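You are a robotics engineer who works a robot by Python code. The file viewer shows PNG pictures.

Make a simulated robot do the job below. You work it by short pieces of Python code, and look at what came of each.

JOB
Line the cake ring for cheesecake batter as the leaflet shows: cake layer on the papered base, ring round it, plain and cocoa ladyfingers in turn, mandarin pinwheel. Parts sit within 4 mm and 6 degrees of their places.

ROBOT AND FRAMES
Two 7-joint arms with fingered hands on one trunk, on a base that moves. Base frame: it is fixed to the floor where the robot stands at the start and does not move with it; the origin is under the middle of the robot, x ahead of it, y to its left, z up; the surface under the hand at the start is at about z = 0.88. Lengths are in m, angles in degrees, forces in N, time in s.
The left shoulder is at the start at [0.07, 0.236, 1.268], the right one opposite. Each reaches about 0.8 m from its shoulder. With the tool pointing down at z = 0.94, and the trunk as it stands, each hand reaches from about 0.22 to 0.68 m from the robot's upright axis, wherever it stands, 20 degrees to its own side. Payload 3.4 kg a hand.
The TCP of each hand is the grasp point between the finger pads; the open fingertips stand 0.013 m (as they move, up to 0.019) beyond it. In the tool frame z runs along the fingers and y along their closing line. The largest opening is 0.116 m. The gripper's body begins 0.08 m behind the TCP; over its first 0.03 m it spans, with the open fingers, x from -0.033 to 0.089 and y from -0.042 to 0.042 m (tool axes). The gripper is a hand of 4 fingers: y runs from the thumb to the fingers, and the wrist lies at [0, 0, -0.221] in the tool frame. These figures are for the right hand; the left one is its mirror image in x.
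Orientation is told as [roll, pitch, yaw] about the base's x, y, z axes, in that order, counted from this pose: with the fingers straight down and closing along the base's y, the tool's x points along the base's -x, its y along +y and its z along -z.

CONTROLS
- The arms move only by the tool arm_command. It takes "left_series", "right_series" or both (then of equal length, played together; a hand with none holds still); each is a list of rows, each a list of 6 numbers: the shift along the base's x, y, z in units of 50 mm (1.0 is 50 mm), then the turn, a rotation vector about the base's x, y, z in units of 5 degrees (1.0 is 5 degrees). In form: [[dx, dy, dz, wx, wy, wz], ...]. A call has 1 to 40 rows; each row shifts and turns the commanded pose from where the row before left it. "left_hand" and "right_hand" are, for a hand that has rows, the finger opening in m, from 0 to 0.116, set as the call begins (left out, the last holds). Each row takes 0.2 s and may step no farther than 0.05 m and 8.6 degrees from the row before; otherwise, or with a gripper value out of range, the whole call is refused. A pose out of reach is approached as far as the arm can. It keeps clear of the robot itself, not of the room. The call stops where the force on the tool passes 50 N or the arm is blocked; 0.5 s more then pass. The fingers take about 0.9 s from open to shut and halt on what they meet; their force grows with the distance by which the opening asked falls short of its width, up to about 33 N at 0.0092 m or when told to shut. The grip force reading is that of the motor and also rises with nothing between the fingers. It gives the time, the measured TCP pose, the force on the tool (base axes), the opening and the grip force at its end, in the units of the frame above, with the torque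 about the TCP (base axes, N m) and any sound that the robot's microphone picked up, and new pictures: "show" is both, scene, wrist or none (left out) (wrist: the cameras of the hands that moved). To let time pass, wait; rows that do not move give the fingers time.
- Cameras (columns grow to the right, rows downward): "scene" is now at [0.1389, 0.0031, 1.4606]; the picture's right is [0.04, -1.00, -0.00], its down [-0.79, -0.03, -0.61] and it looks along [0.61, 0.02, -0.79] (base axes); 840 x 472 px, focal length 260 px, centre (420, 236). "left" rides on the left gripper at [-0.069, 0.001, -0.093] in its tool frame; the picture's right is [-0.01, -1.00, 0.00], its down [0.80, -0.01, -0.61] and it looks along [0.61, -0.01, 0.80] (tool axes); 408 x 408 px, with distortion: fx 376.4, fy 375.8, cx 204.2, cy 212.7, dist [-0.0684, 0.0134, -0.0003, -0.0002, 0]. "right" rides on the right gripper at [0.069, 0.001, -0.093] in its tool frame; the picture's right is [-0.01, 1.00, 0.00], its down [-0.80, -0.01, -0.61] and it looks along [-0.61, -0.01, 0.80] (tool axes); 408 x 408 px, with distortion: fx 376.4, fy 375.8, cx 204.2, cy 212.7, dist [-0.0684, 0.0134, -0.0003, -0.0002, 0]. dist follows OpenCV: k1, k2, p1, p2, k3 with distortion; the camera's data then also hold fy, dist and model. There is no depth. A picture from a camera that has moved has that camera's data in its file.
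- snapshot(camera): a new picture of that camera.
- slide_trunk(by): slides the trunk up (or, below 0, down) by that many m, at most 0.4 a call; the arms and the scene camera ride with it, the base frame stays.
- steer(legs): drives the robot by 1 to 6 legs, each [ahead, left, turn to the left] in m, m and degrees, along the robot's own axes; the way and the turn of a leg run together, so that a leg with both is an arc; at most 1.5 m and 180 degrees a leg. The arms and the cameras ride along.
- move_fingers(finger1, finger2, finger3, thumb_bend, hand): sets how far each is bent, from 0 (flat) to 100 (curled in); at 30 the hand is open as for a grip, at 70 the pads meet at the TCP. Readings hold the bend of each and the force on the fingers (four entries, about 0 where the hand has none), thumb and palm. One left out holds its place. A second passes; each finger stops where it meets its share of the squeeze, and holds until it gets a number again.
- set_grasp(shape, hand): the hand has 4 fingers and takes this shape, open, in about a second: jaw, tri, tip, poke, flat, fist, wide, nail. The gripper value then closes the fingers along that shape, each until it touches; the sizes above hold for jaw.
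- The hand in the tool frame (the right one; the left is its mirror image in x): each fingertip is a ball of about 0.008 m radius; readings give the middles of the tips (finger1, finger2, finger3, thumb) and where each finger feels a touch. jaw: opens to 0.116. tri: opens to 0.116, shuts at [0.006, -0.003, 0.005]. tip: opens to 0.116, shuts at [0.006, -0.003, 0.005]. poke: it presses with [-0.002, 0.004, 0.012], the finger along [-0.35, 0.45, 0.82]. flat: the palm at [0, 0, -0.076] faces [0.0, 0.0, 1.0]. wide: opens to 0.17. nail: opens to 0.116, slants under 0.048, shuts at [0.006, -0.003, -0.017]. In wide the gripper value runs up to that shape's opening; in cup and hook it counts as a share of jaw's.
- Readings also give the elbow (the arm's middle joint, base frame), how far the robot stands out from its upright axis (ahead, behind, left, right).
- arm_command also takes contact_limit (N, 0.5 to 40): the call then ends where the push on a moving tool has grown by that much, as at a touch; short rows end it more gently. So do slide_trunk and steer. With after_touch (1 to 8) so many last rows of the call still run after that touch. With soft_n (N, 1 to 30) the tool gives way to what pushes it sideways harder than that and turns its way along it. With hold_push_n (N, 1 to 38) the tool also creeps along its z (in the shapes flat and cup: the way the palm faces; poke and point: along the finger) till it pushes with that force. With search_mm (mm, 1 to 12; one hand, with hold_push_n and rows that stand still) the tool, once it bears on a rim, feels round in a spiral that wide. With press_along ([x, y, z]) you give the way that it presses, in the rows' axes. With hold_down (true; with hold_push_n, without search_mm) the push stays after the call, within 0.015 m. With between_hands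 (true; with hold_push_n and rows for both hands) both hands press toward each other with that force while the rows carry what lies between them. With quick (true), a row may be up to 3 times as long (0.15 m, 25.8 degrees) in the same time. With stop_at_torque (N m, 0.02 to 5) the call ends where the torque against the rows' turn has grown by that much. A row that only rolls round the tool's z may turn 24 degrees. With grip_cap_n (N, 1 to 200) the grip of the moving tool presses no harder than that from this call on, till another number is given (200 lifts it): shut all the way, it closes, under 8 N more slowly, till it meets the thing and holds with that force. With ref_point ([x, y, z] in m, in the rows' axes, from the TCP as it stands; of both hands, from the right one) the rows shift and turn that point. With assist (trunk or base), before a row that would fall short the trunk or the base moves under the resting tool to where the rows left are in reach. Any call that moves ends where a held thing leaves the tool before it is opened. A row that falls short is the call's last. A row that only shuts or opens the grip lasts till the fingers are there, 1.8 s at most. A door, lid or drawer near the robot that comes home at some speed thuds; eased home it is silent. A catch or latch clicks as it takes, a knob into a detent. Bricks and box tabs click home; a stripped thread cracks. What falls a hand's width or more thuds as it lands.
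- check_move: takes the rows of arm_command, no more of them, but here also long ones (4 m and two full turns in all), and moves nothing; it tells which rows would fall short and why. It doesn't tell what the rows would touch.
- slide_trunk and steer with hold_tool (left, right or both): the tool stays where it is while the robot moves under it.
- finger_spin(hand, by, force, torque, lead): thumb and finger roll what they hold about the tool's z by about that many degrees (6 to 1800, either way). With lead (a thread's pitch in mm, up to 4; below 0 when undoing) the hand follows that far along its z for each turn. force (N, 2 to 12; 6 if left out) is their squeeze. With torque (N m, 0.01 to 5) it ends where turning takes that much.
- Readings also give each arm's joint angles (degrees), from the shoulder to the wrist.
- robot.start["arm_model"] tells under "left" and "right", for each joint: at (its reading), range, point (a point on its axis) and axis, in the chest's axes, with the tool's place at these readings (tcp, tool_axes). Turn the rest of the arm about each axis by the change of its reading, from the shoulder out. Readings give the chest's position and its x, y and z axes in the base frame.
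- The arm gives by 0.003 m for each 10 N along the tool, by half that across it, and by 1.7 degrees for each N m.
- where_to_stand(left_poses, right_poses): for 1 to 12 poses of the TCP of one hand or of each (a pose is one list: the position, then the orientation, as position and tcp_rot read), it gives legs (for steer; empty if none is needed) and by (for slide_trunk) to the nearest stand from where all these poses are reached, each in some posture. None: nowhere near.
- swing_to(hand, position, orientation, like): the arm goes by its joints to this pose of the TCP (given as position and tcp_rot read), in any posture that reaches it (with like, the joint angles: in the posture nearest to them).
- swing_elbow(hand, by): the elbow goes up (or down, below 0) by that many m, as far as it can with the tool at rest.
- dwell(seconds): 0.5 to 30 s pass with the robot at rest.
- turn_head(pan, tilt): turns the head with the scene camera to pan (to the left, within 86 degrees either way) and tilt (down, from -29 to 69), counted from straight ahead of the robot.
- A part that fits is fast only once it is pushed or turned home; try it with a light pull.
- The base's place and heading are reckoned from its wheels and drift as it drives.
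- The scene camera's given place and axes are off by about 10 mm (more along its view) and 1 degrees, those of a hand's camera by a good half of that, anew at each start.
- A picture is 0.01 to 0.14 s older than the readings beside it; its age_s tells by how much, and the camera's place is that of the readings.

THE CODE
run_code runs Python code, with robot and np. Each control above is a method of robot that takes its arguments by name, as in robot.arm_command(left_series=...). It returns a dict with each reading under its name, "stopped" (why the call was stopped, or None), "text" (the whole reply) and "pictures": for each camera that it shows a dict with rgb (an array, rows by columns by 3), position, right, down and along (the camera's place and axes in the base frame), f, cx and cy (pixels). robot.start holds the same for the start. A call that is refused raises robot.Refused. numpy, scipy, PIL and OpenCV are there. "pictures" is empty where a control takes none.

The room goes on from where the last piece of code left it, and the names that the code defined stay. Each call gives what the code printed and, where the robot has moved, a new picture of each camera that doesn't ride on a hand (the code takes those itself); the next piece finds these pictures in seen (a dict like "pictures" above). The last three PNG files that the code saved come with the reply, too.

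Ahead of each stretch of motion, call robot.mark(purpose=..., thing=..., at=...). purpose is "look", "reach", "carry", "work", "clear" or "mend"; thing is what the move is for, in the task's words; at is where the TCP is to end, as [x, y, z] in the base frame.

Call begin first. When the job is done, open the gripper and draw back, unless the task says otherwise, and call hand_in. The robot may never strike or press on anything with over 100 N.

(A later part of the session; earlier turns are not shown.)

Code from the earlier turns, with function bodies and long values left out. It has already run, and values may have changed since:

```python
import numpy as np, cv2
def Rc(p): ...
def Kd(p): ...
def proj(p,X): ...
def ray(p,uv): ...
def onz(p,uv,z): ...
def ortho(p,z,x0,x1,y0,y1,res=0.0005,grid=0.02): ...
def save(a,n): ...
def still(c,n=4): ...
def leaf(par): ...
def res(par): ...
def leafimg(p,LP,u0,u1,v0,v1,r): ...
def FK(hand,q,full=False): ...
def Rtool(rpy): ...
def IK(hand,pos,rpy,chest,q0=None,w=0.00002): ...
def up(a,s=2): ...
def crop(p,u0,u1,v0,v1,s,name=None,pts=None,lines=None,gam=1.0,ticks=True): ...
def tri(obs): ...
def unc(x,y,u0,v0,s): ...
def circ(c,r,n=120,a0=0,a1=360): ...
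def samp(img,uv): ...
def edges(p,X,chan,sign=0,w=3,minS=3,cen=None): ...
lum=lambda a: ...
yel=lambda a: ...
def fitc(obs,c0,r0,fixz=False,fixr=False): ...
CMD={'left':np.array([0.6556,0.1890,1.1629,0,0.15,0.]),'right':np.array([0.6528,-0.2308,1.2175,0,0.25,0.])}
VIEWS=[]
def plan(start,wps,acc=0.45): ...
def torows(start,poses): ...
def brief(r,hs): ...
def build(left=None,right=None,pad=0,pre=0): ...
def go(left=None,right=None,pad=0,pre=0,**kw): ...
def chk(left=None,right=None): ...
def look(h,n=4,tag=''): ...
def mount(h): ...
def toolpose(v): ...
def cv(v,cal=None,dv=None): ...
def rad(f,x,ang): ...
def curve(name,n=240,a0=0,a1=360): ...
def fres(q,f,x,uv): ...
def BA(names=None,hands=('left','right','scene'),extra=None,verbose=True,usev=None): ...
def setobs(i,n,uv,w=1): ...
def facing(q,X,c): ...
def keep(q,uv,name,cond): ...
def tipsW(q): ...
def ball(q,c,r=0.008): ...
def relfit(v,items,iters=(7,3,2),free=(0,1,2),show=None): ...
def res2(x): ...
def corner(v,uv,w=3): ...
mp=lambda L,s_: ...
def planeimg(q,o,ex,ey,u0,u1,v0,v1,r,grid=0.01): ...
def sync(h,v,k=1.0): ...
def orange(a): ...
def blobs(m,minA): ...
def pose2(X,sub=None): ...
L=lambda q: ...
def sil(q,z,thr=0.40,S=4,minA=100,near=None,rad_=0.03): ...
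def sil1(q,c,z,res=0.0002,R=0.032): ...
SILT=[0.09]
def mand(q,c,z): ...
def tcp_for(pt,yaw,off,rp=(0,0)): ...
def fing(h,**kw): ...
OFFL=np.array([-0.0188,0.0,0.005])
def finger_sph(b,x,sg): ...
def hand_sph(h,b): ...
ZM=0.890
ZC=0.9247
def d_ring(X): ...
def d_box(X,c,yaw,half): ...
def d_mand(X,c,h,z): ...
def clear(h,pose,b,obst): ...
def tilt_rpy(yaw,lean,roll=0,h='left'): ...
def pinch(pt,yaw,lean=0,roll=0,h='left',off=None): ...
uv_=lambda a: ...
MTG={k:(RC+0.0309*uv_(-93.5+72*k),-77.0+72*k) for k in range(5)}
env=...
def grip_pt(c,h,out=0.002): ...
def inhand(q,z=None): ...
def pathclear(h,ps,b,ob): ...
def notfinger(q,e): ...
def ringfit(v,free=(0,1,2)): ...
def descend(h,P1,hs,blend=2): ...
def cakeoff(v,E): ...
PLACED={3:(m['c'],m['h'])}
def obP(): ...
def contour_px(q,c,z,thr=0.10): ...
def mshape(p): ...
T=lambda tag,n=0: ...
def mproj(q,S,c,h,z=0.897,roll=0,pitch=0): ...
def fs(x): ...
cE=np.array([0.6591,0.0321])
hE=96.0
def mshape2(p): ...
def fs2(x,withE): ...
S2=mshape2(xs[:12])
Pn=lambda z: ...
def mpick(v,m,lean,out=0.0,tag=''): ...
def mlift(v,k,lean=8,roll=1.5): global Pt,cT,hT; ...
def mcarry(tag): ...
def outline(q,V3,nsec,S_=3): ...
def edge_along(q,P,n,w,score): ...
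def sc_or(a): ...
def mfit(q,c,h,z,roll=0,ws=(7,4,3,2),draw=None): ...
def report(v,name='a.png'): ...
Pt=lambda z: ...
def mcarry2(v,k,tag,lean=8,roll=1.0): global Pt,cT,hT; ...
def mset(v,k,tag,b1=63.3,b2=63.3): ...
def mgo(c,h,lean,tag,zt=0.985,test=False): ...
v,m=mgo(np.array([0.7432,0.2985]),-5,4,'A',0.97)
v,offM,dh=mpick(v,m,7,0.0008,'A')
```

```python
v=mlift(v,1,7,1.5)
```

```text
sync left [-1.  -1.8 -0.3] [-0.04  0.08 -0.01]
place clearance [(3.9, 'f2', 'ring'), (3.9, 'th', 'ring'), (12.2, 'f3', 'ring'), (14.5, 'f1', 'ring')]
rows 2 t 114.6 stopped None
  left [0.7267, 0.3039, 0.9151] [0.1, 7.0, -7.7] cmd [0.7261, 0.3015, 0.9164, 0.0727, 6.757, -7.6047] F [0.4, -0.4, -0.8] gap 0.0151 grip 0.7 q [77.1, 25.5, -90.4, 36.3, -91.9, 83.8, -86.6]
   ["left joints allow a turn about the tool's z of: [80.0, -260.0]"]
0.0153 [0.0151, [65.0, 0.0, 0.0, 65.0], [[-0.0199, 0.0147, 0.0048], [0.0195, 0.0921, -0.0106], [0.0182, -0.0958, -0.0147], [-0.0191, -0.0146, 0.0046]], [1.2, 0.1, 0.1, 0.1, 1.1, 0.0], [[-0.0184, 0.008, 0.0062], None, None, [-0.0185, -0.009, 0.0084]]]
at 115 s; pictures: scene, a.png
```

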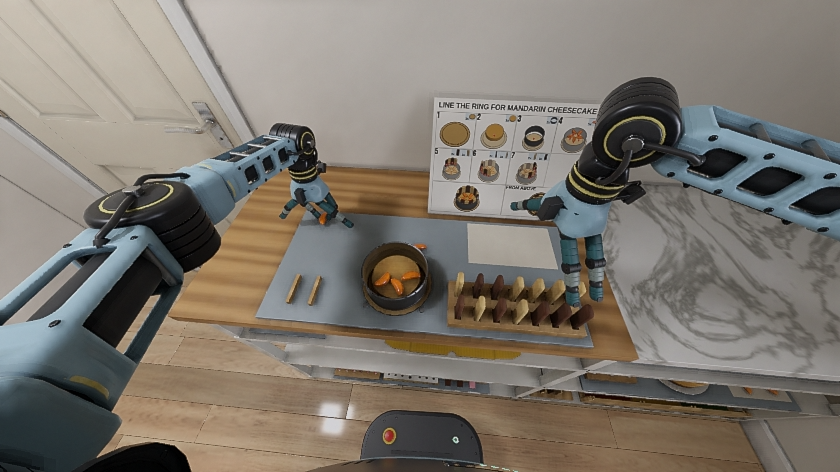

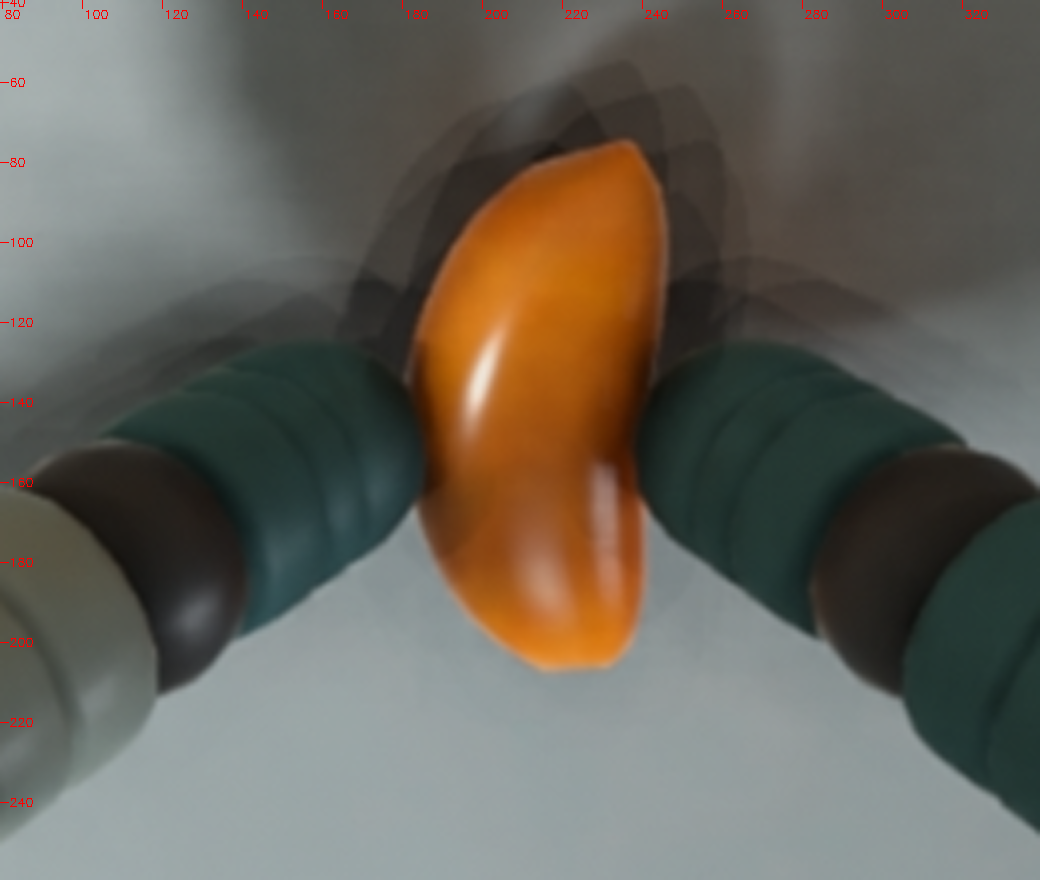

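```python
r=fing('left',finger1=80,thumb_bend=80)
v=look('left',tag='A_sq'); crop(v,80,340,40,260,4,'c.png')
assert r['left_finger_gap']>0.012
v=mcarry('A')
report(v,'b.png')
```

```text
t 115.4 None pos [0.7269, 0.3036, 0.9153] F [-0.4, -1.4, 0.1] bend [65.0, 0.0, 0.0, 65.0] ff [2.8, 0.0, 0.1, 0.0, 2.4, 0.1] gap 0.0138 grip 2.2 
   tips [[-0.0199, 0.0147, 0.0048], [0.0195, 0.0921, -0.0106], [0.0182, -0.0958, -0.0147], [-0.0192, -0.0141, 0.0045]] touch [[-0.0182, 0.0089, 0.0055], None, None, [-0.0195, -0.0076, 0.0074]]
(10.9, 'th', 'ring', 11)
rows 12 t 118.5 stopped None
  left [0.5718, 0.0689, 0.9531] [1.5, 7.3, -6.7] cmd [0.5738, 0.069, 0.9524, 1.5, 7.0, -6.2614] F [0.4, 0.4, -0.8] gap 0.014 grip 2.1 q [78.5, 25.7, -91.7, 92.2, -95.3, 88.4, -29.8]
   ["left joints allow a turn about the tool's z of: [140.0, -200.0]"]
[0.014, [65.0, 0.0, 0.0, 65.0], [[-0.0199, 0.0147, 0.0048], [0.0195, 0.0921, -0.0106], [0.0182, -0.0958, -0.0147], [-0.0192, -0.0141, 0.0045]], [2.6, 0.0, 0.0, 0.0, 2.3, 0.0], [[-0.0182, 0.009, 0.006], None, None, [-0.0192, -0.0079, 0.007]]]
dv [-0.38 -0.18 -0.54] n [85, 121, 44] med 0.68
cake [ 0.62 -0.37]
then [-0.01665743 -0.0011826   0.00742221] 1.2614233664335188 now [-0.01101601 -0.0042128   0.00806245] 22.10235654989623 [0.06017572 0.02595204] off target [-0.0016  0.0002]
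 placed 3 [-4.7 -8.2] 133.8 [54.5 33.6] False
 placed 0 [ 5.6 16.4] 107.0 [58.1 23.4] False
 placed 4 [4.7 9.8] 20.6 [66.  28.2] False
 slot 3 err mm [-1.8 -0.6] deg 2.5 67 0.34 0.67
 slot 0 err mm [-1.8 -1.7] deg 5.4 41 0.18 -0.65
 slot 4 err mm [-1.   0.1] deg -1.4 136 0.59 -0.04
at 118 s; pictures: scene, c.png, a.png, b.png
```

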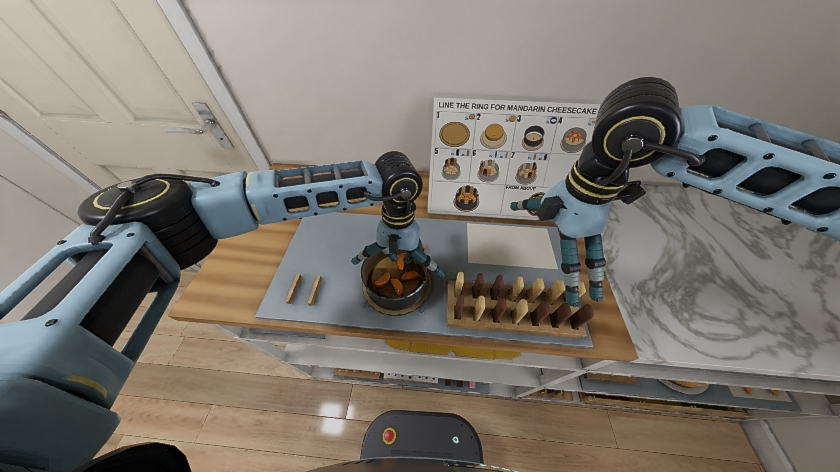

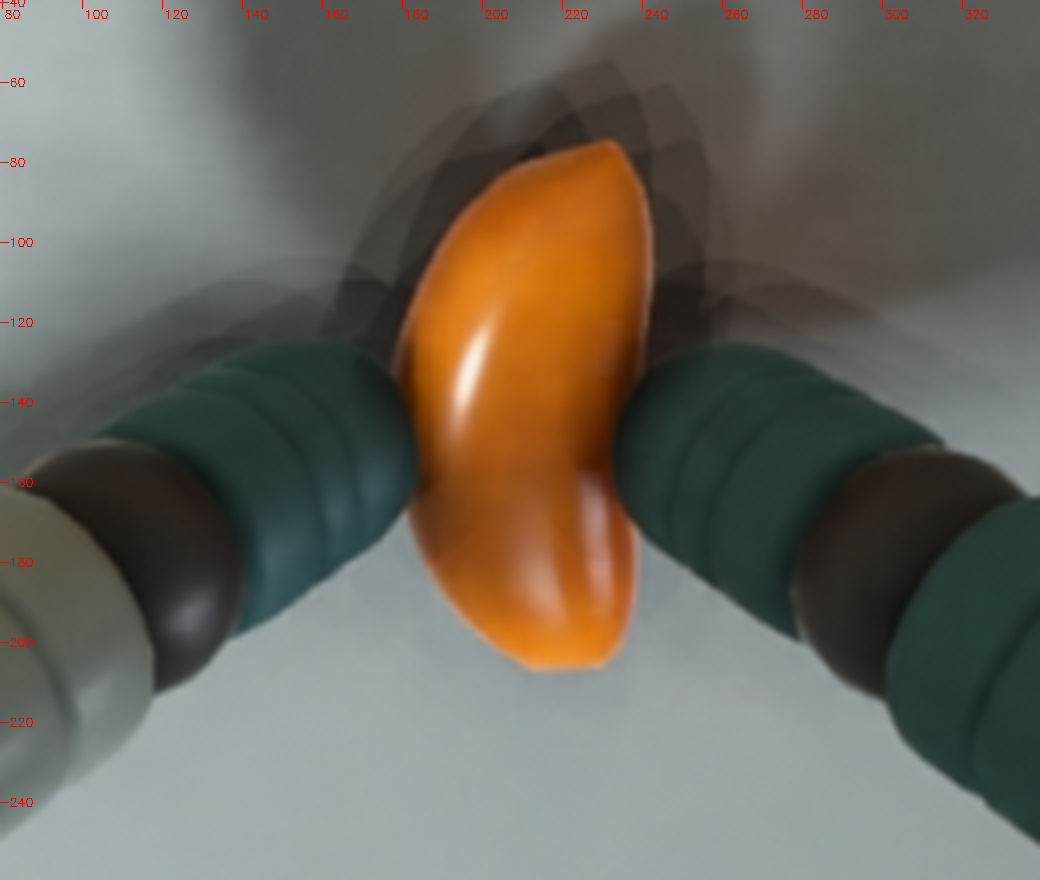

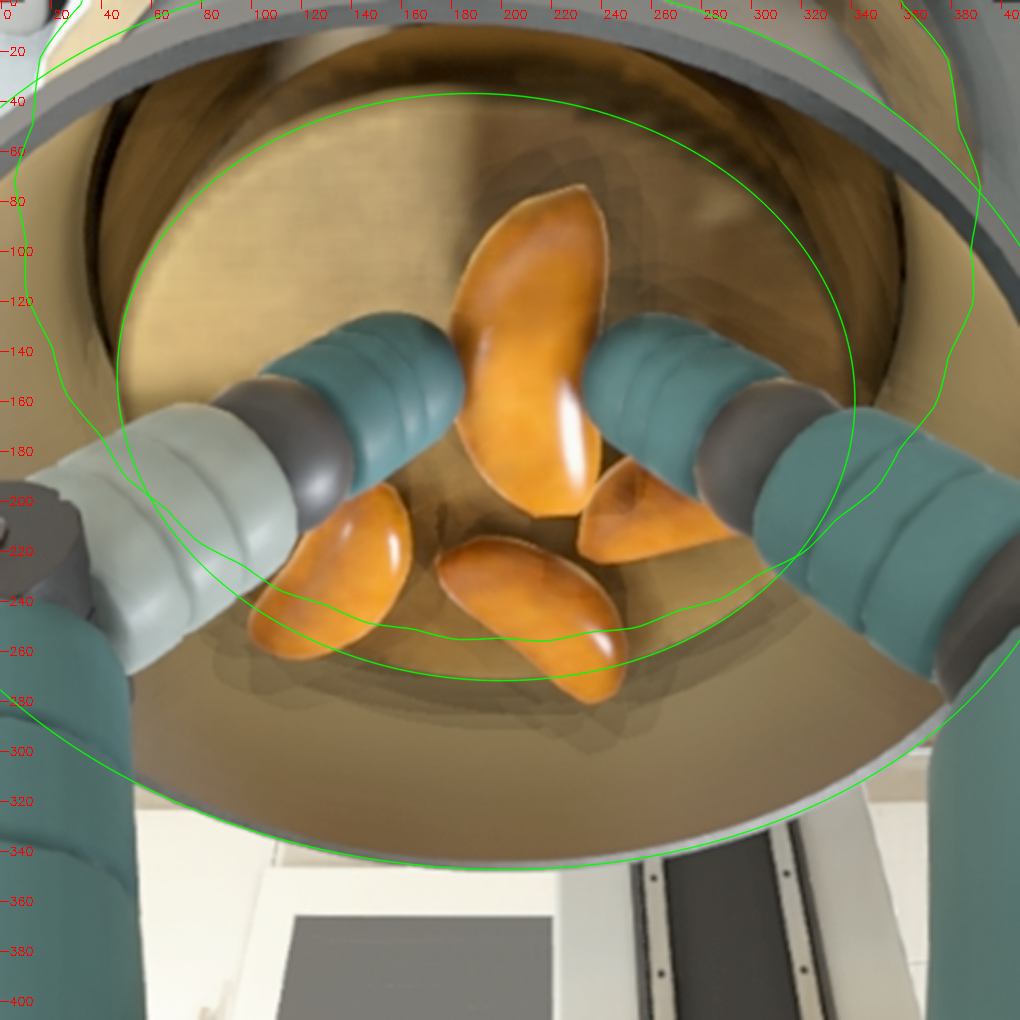

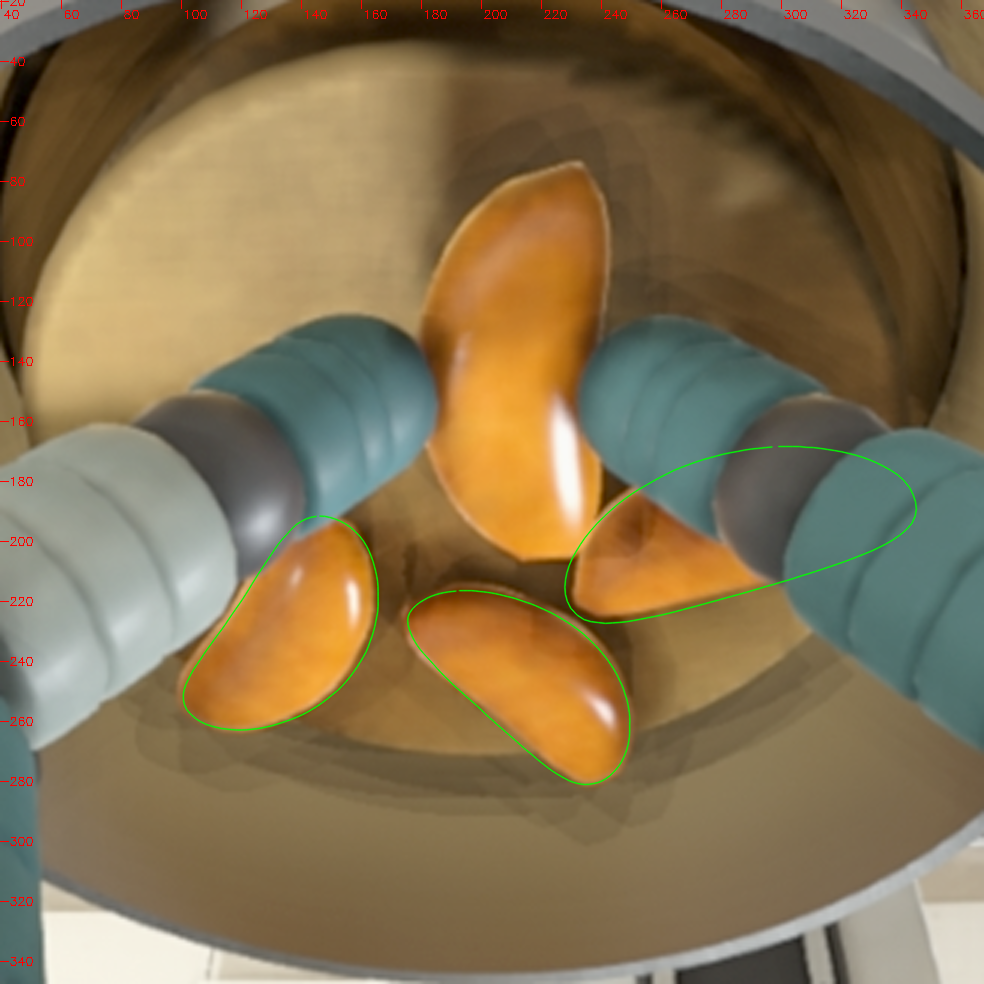

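```python
offM=np.array([-0.0167,-0.0003,0.0074]); dh=2.2
v=mset(v,1,'A',63.3,63.3)
```

```text
sync left [-1.6  0.3  0.5] [-0.01  0.26 -0.36]
rows 5 t 120.3 stopped stopped in row 5 (left hand): the force on the tool changed by as much as was asked; the commanded pose now lies on the row's line, as far along as the tool got
  left [0.5735, 0.0696, 0.941] [1.5, 6.7, -7.1] cmd [0.5735, 0.0696, 0.941, 1.5, 6.7, -7.1] F [-0.5, 0.3, 0.8] gap 0.0135 grip 2.5 q [77.5, 25.2, -92.5, 91.5, -96.6, 87.2, -30.2]
   ["left joints allow a turn about the tool's z of: [140.0, -200.0]", "stopped in row 5 (left hand): the force on the tool changed by as much as was asked; the commanded pose now lies on the row's line, as far along as the tool got"]
[0.0135, [2.9, 0.1, 0.1, 0.0, 2.8, 0.1], [[-0.0179, 0.0082, 0.0063], None, None, [-0.0186, -0.008, 0.0063]]]
t 121.5 None pos [0.5735, 0.0693, 0.9411] F [-0.4, -0.3, 1.4] bend [63.0, 0.0, 0.0, 64.0] ff [0.0, 0.1, 0.0, 0.0, 1.6, 0.1] gap 0.0203 grip 0.9 
   tips [[-0.0194, 0.0174, 0.004], [0.0195, 0.0921, -0.0106], [0.0182, -0.0958, -0.0147], [-0.0187, -0.0173, 0.0048]] touch [None, None, None, [-0.023, -0.0194, 0.0143]]
dv [0.62 0.02 1.12] n [38, 144, 53] med 0.34
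cake [-0.19  0.34]
 slot 3 err mm [-2.4  0.4] deg 2.5 92 0.45 1.03
 slot 0 err mm [-2.3 -1.6] deg 4.9 63 0.31 -0.04
 slot 4 err mm [-1.1  0.7] deg -1.0 104 0.43 0.08
 slot 1 err mm [-2.  -0.5] deg 2.1 84 0.3 0.04
sync left [-0.1 -1.7  1.6] [-0.01  0.01  0.03]
at 121 s; pictures: scene, a.png
```

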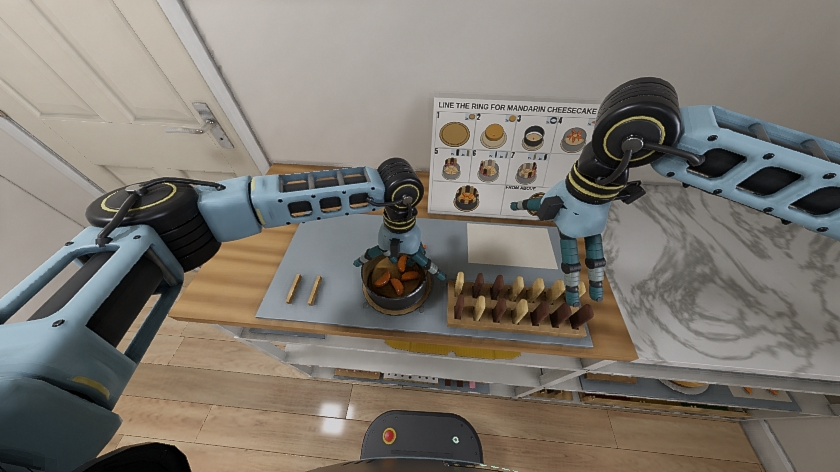

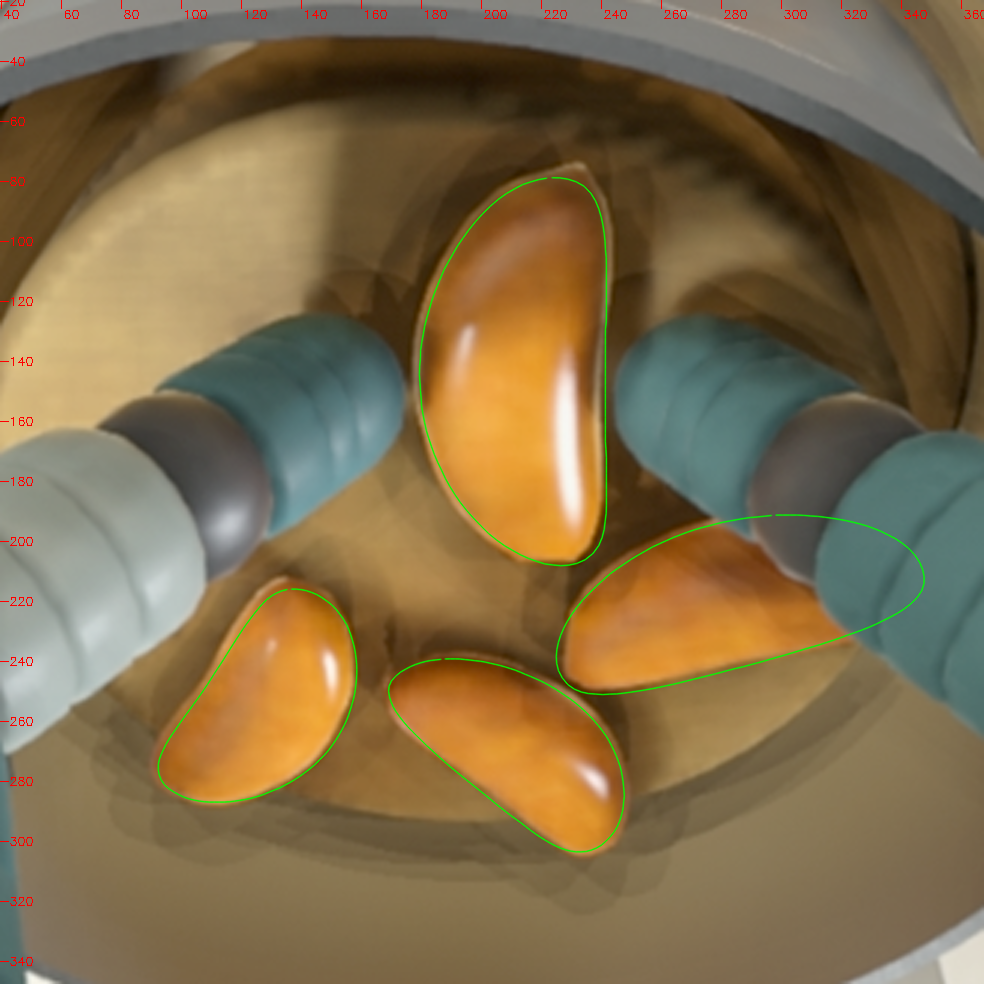

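```python
PLACED[1]=(MTG[1][0]+[-0.0008,-0.0005],MTG[1][1]+1.5)
yE=106; NAIL1=np.array([-0.019,0.0195,0.0143]); dE=uv_(hE-90)
Pn=lambda s_,z:pinch(np.r_[cE+s_*dE,ZM+z],yE,0,0,off=NAIL1)
print(clear('left',Pn(0.003,0.009),[63,0,0,63],env),clear('left',Pn(0.017,0.003),[63,0,0,63],env))
P=CMD['left'].copy()
W=[(P+[0,0,0.014,0,0,0],0.008,0),(P+[0,0,0.052,0,0,0],0.025,0.02),(Pn(0.018,0.085),0.04,0.02),(Pn(0.018,0.016),0.025)]
print(pathclear('left',plan(P,W)[2:],[63,0,0,63],env))
robot.mark(purpose="mend",thing="mandarin",at=[float(x) for x in Pn(0.003,0.009)[:3]])
r=go(left=W)
v=look('left',tag='E_push0'); q=cv(v); dr=[]; m=mfit(q,cE,hE,0.898,49,draw=dr); print(m)
crop(q,0,408,0,300,3,'a.png',lines=dr+[proj(q,curve('skirt'))])
```

```text
[(9.3, 'f1', 'ring'), (21.0, 'f3', 'leaf'), (28.3, 'f2', 'ring'), (38.4, 'f2', 'rack')] [(12.4, 'f3', 'leaf'), (20.5, 'f1', 'ring'), (32.8, 'f2', 'ring'), (46.6, 'cam', 'ring')]
(15.5, 'f3', 'leaf', 17)
rows 20 t 126.9 stopped None
  left [0.7018, 0.0211, 0.9185] [0.3, 0.2, 106.3] cmd [0.701, 0.0211, 0.9203, 0.0, 0.0, 106.0] F [0.8, 0.0, 0.0] gap 0.021 grip 0.0 q [75.7, 0.7, -89.0, 43.7, -100.4, 80.0, 60.1]
   ["left joints allow a turn about the tool's z of: [230.0, -110.0]"]
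{'c': array([0.66027789, 0.03062789]), 'h': np.float64(96.89168579883516), 'n': 33, 'med': 0.14, 'grow': np.float64(0.02)}
at 127 s; pictures: scene, a.png
```

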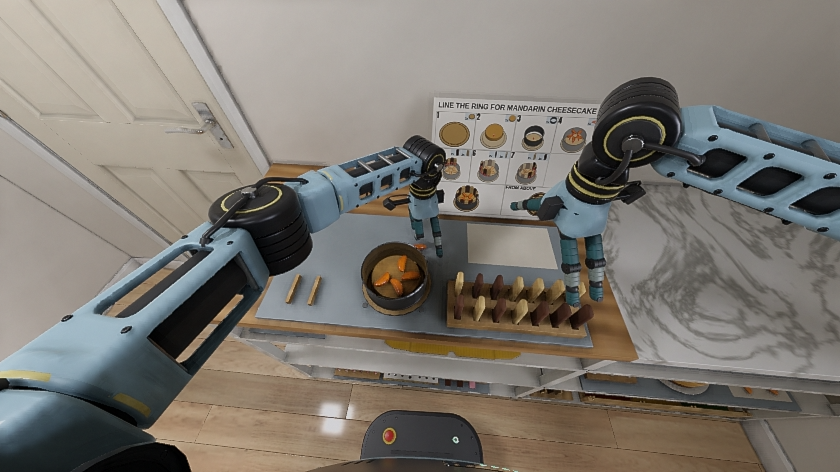

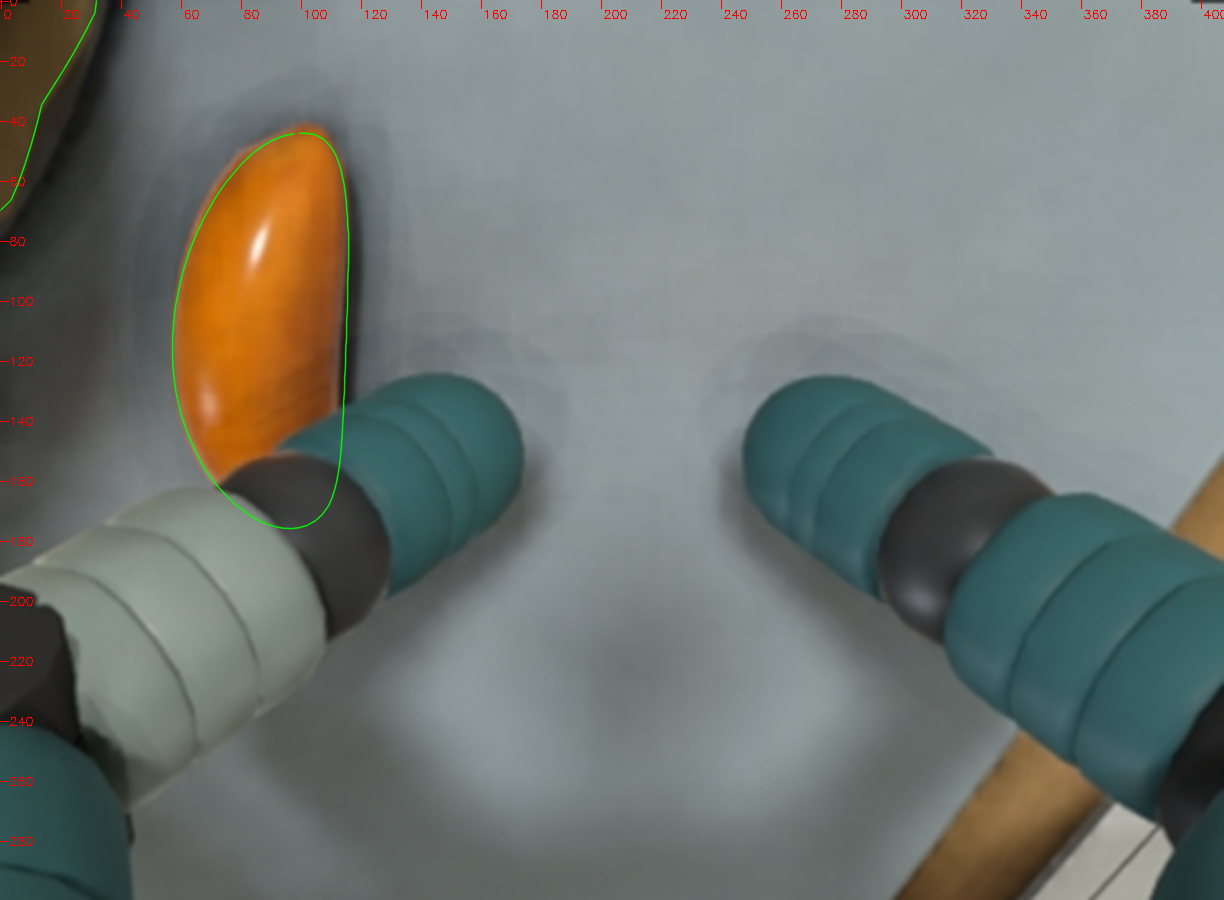

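```python
sync('left',v,1.0); cE=np.array([0.6601,0.0314])
pth=[(0.0175,0.0115),(0.017,0.007),(0.0165,0.0035),(0.014,0.003),(0.011,0.0045),(0.008,0.0063),(0.005,0.0081),(0.0025,0.0098),(0.0025,0.014),(0.0035,0.019),(0.004,0.024)]
r=go(left=np.array([Pn(s_,z) for s_,z in pth]),contact_limit=4)
v=look('left',tag='E_push1'); q=cv(v); vr=look('right',tag='E_push1')
crop(q,0,408,0,300,3,'a.png'); crop(vr,0,70,185,255,9,'b.png')
```

```text
sync left [ 1.5  0.2 -1.9] [0.27 0.26 0.25]
rows 11 t 129.6 stopped None
  left [0.6874, 0.0185, 0.9286] [-0.5, -0.2, 106.2] cmd [0.6881, 0.0189, 0.9283, 0.0, 0.0, 106.0] F [0.7, 0.6, 1.1] gap 0.021 grip 0.0 q [76.5, 4.5, -89.5, 53.3, -101.0, 81.5, 65.9]
   ["left joints allow a turn about the tool's z of: [230.0, -110.0]"]
at 130 s; pictures: scene, a.png, b.png
```

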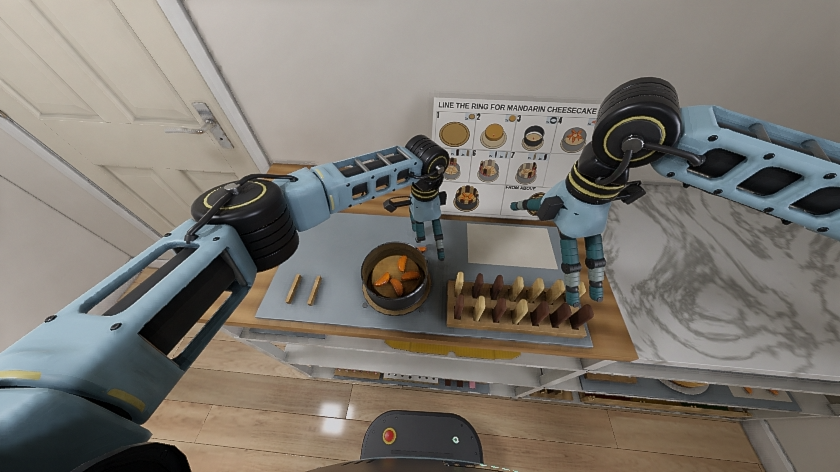

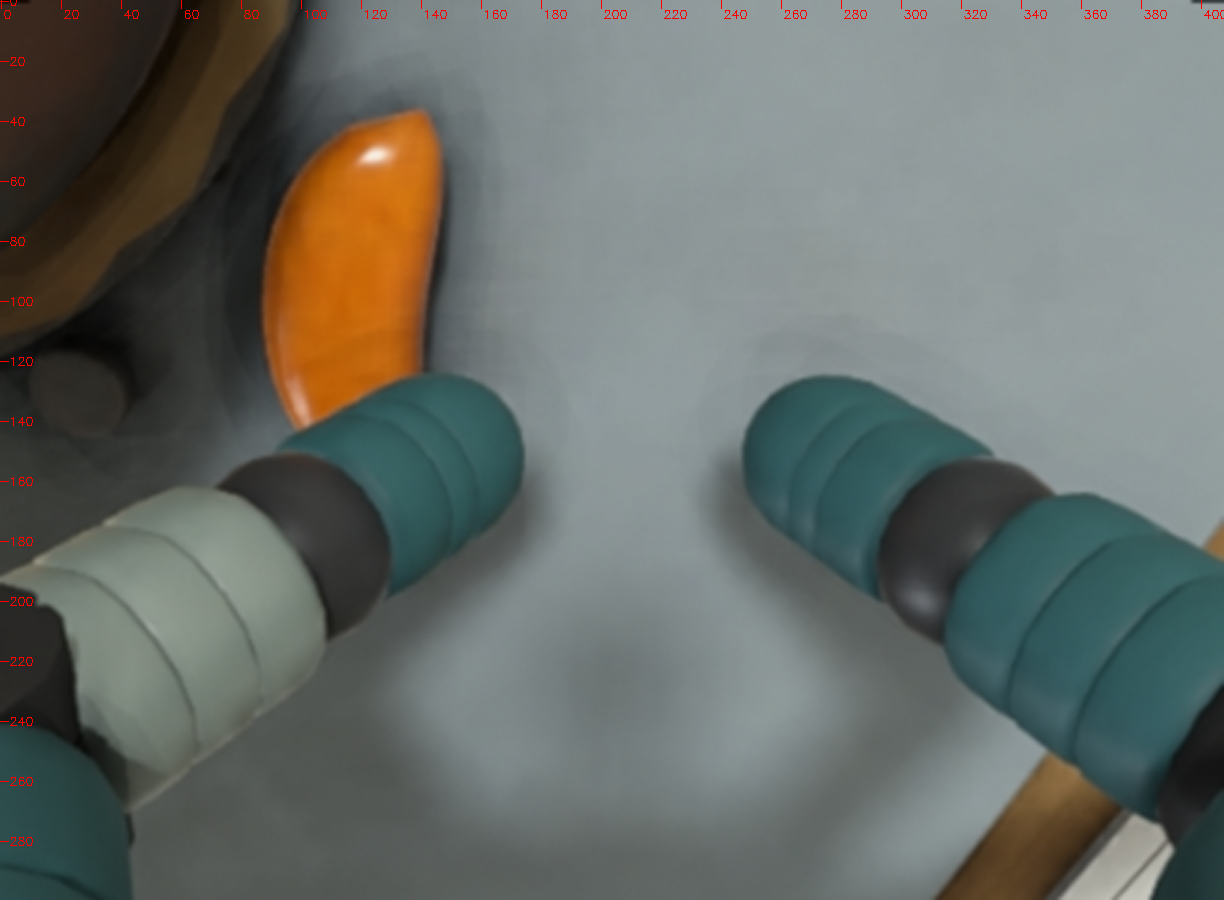

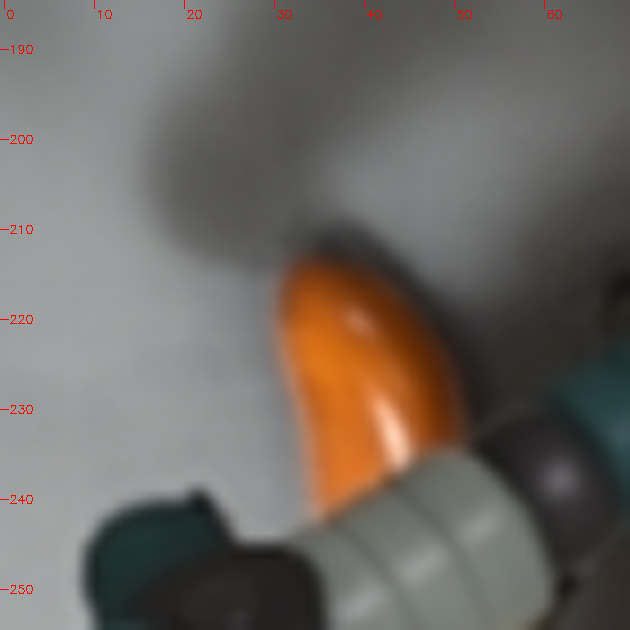

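```python
import inspect, time
print(env.keys(), CMD)
v=look('left',tag='E_flat'); q=cv(v); SILT[0]=0.12
m=mand(q,(0.650,0.031),0.897); print({k:m[k] for k in m if k!='im'} if m else None)
dr=[]; m2=mfit(q,m['c'],m['h'],0.897,draw=dr); print(m2)
crop(q,0,408,0,408,2.5,'a.png',lines=dr)
s=robot.snapshot(camera='scene')
from PIL import Image
Image.fromarray(s['pictures']['scene']['rgb'][60:330,200:620]).resize((1260,810),Image.LANCZOS).save('b.png')
```

```text
dict_keys(['ring', 'rack', 'lady', 'leaf']) {'left': array([6.88059800e-01, 1.89290701e-02, 9.28300000e-01, 0.00000000e+00,
       0.00000000e+00, 1.06000000e+02]), 'right': array([  0.53,  -0.19,   1.09,   0.  ,   0.  , 105.  ])}
{'c': array([0.65051527, 0.03468958]), 'h': np.float64(83.60828901296632), 'sz': array([0.03672703, 0.01759934]), 'bd': np.float64(0.011713639948763614), 'cut': np.False_, 'view': np.float64(22.60923028060894)}
{'c': array([0.65086234, 0.03482009]), 'h': np.float64(83.89537688316283), 'n': 34, 'med': 0.37, 'grow': np.float64(-0.02)}
at 130 s; pictures: a.png, b.png
```

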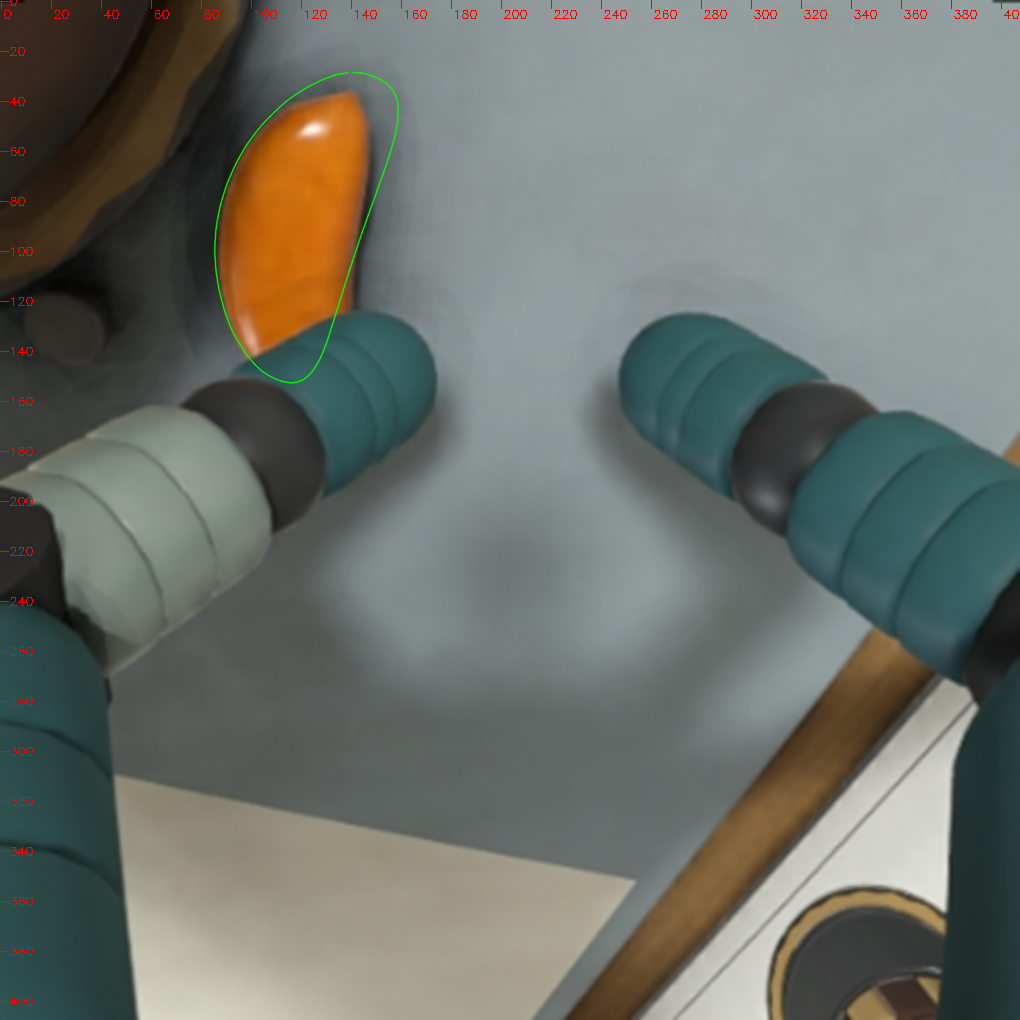

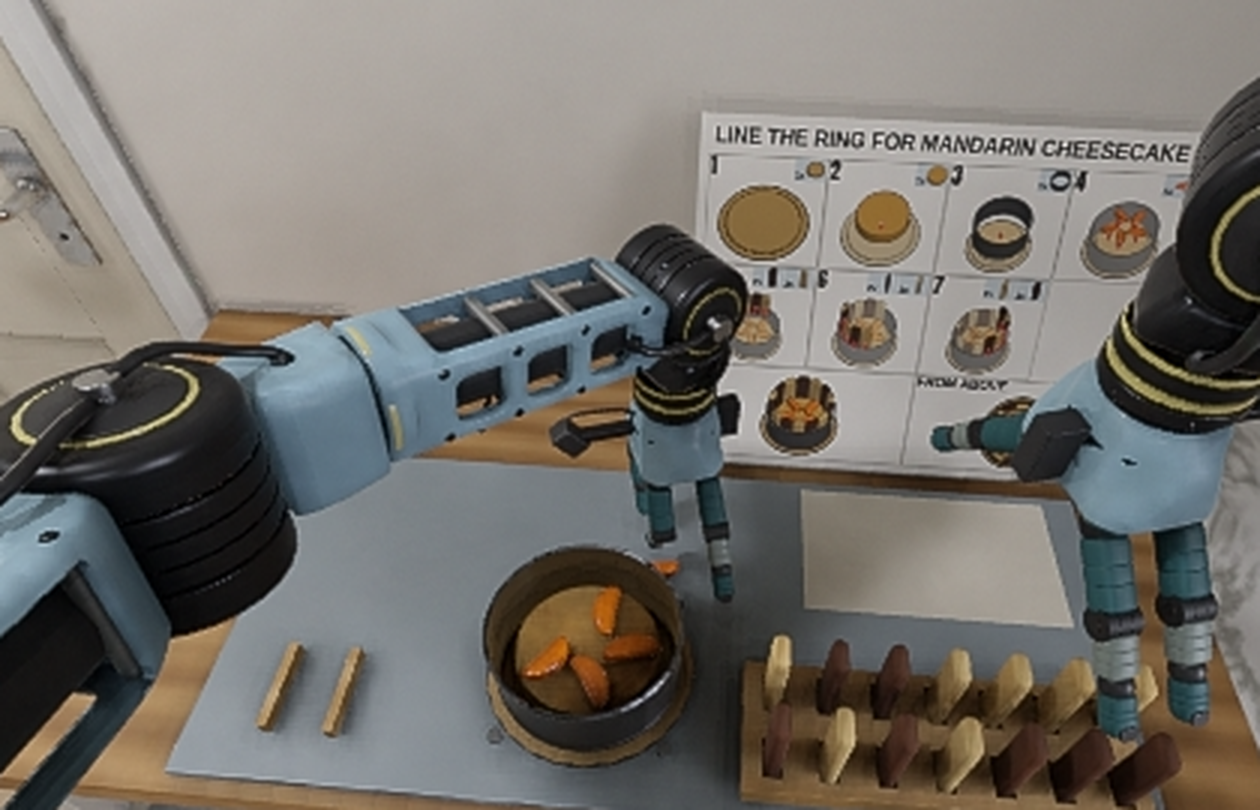

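```python
res=[]
for c0,h0,r0 in [((0.650,0.031),100,0),((0.651,0.029),95,0),((0.650,0.030),105,0)]:
    dr=[]; m2=mfit(q,c0,h0,0.897,roll=r0,ws=(9,7,5,4,3,2,2),draw=dr); print(m2); res.append(dr[0])
crop(q,50,210,10,190,5,'a.png',lines=res,gam=0.8)
print(S2.min(0),S2.max(0))
for u in [(140,37),(146,55),(141,120),(88,100),(100,140)]:
    print(u,onz(q,np.array(u,float),0.897))
print(q['position'])
for w in VIEWS[-8:]: print(w['i'],w['hand'],w['tag'],np.round(w.get('cmd',np.zeros(6)),4))
```

```text
{'c': array([0.65213027, 0.02737337]), 'h': np.float64(108.77942931262933), 'n': 36, 'med': 0.27, 'grow': np.float64(1.23)}
{'c': array([0.65213584, 0.02735933]), 'h': np.float64(108.82935686612608), 'n': 36, 'med': 0.28, 'grow': np.float64(1.24)}
{'c': array([0.65200607, 0.02747036]), 'h': np.float64(108.4469039218468), 'n': 37, 'med': 0.26, 'grow': np.float64(0.94)}
[-0.02213089 -0.00840806 -0.00672457] [0.02213089 0.00994661 0.00707903]
(140, 37) [[0.65470474 0.05393429 0.897     ]]
(146, 55) [[0.65755728 0.04920902 0.897     ]]
(141, 120) [[0.66030903 0.02744499 0.897     ]]
(88, 100) [[0.6418161  0.02953631 0.897     ]]
(100, 140) [[0.64768252 0.01588364 0.897     ]]
[0.66563374 0.08332629 1.01930142]
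59 left lift [ 0.7261  0.3015  0.9164  0.0727  6.757  -7.6047]
60 left A_sq [ 0.7261  0.3015  0.9164  0.0727  6.757  -7.6047]
61 left A_over [ 0.5738  0.069   0.9524  1.5     7.     -6.2614]
62 left A_rel [ 0.5735  0.0696  0.941   1.5     6.7    -7.1   ]
63 left E_push0 [7.010e-01 2.110e-02 9.203e-01 0.000e+00 0.000e+00 1.060e+02]
64 left E_push1 [6.881e-01 1.890e-02 9.283e-01 0.000e+00 0.000e+00 1.060e+02]
65 right E_push1 [  0.53  -0.19   1.09   0.     0.   105.  ]
66 left E_flat [6.881e-01 1.890e-02 9.283e-01 0.000e+00 0.000e+00 1.060e+02]
at 130 s; pictures: a.png
```

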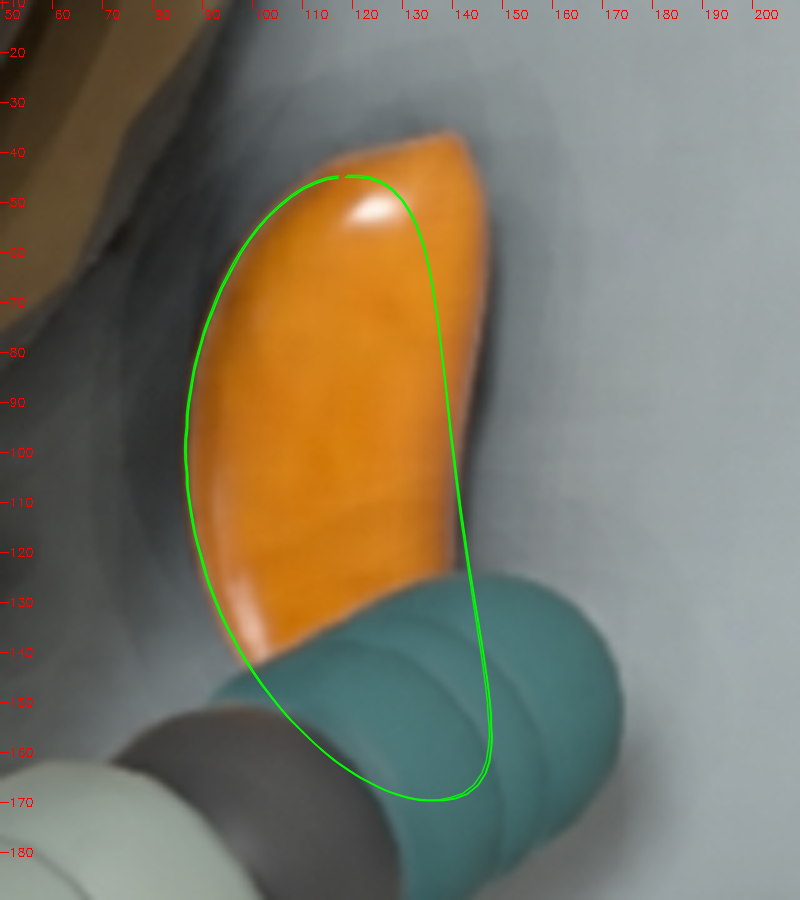

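```python
res=[]
for c0,h0,r0 in [((0.6515,0.0320),98,0),((0.6515,0.033),96,0)]:
    dr=[]; m2=mfit(q,c0,h0,0.897,roll=r0,ws=(4,3,2,2),draw=dr); print(m2); res.append(dr[0])
crop(q,50,210,10,190,5,'a.png',lines=res,gam=0.8)
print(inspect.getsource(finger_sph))
print(env['ring'],OFFL)
for hh in [97,110,120,130,140]:
    for lean in [0,8,15]:
        print(hh,lean,clear('left',pinch(np.r_[0.6515,0.032,0.899],hh,lean),[63.3,0,0,63.3],env)[:3])
```

```text
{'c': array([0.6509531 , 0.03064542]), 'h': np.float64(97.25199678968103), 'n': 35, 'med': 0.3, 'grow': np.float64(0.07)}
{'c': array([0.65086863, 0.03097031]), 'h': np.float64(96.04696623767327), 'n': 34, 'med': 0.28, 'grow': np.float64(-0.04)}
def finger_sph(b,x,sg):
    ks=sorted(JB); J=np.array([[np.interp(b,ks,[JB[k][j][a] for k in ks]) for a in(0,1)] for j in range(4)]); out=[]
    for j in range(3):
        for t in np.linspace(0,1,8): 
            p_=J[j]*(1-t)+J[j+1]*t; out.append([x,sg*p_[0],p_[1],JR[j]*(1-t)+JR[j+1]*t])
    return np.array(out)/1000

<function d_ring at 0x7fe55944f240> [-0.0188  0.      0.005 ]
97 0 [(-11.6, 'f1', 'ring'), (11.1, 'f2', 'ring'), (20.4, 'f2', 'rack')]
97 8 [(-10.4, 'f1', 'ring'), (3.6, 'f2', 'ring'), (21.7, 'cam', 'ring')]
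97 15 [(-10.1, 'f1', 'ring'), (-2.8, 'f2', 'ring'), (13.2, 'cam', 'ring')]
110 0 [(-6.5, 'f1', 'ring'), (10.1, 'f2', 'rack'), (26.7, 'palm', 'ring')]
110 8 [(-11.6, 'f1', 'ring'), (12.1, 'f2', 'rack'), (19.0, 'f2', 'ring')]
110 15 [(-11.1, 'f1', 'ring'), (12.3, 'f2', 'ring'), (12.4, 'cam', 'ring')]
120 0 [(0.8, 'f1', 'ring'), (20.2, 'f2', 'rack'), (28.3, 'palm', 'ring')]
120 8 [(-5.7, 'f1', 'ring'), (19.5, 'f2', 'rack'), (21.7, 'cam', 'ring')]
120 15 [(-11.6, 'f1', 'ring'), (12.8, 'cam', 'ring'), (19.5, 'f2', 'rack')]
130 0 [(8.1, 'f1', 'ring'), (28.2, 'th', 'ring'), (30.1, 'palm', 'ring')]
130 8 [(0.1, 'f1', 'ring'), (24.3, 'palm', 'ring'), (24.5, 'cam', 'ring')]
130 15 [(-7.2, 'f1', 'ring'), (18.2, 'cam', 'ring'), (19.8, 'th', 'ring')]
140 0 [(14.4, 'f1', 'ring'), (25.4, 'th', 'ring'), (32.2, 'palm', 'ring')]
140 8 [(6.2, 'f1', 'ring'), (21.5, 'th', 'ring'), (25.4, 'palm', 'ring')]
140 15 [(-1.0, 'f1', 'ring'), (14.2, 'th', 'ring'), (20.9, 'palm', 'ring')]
at 130 s; pictures: a.png
```

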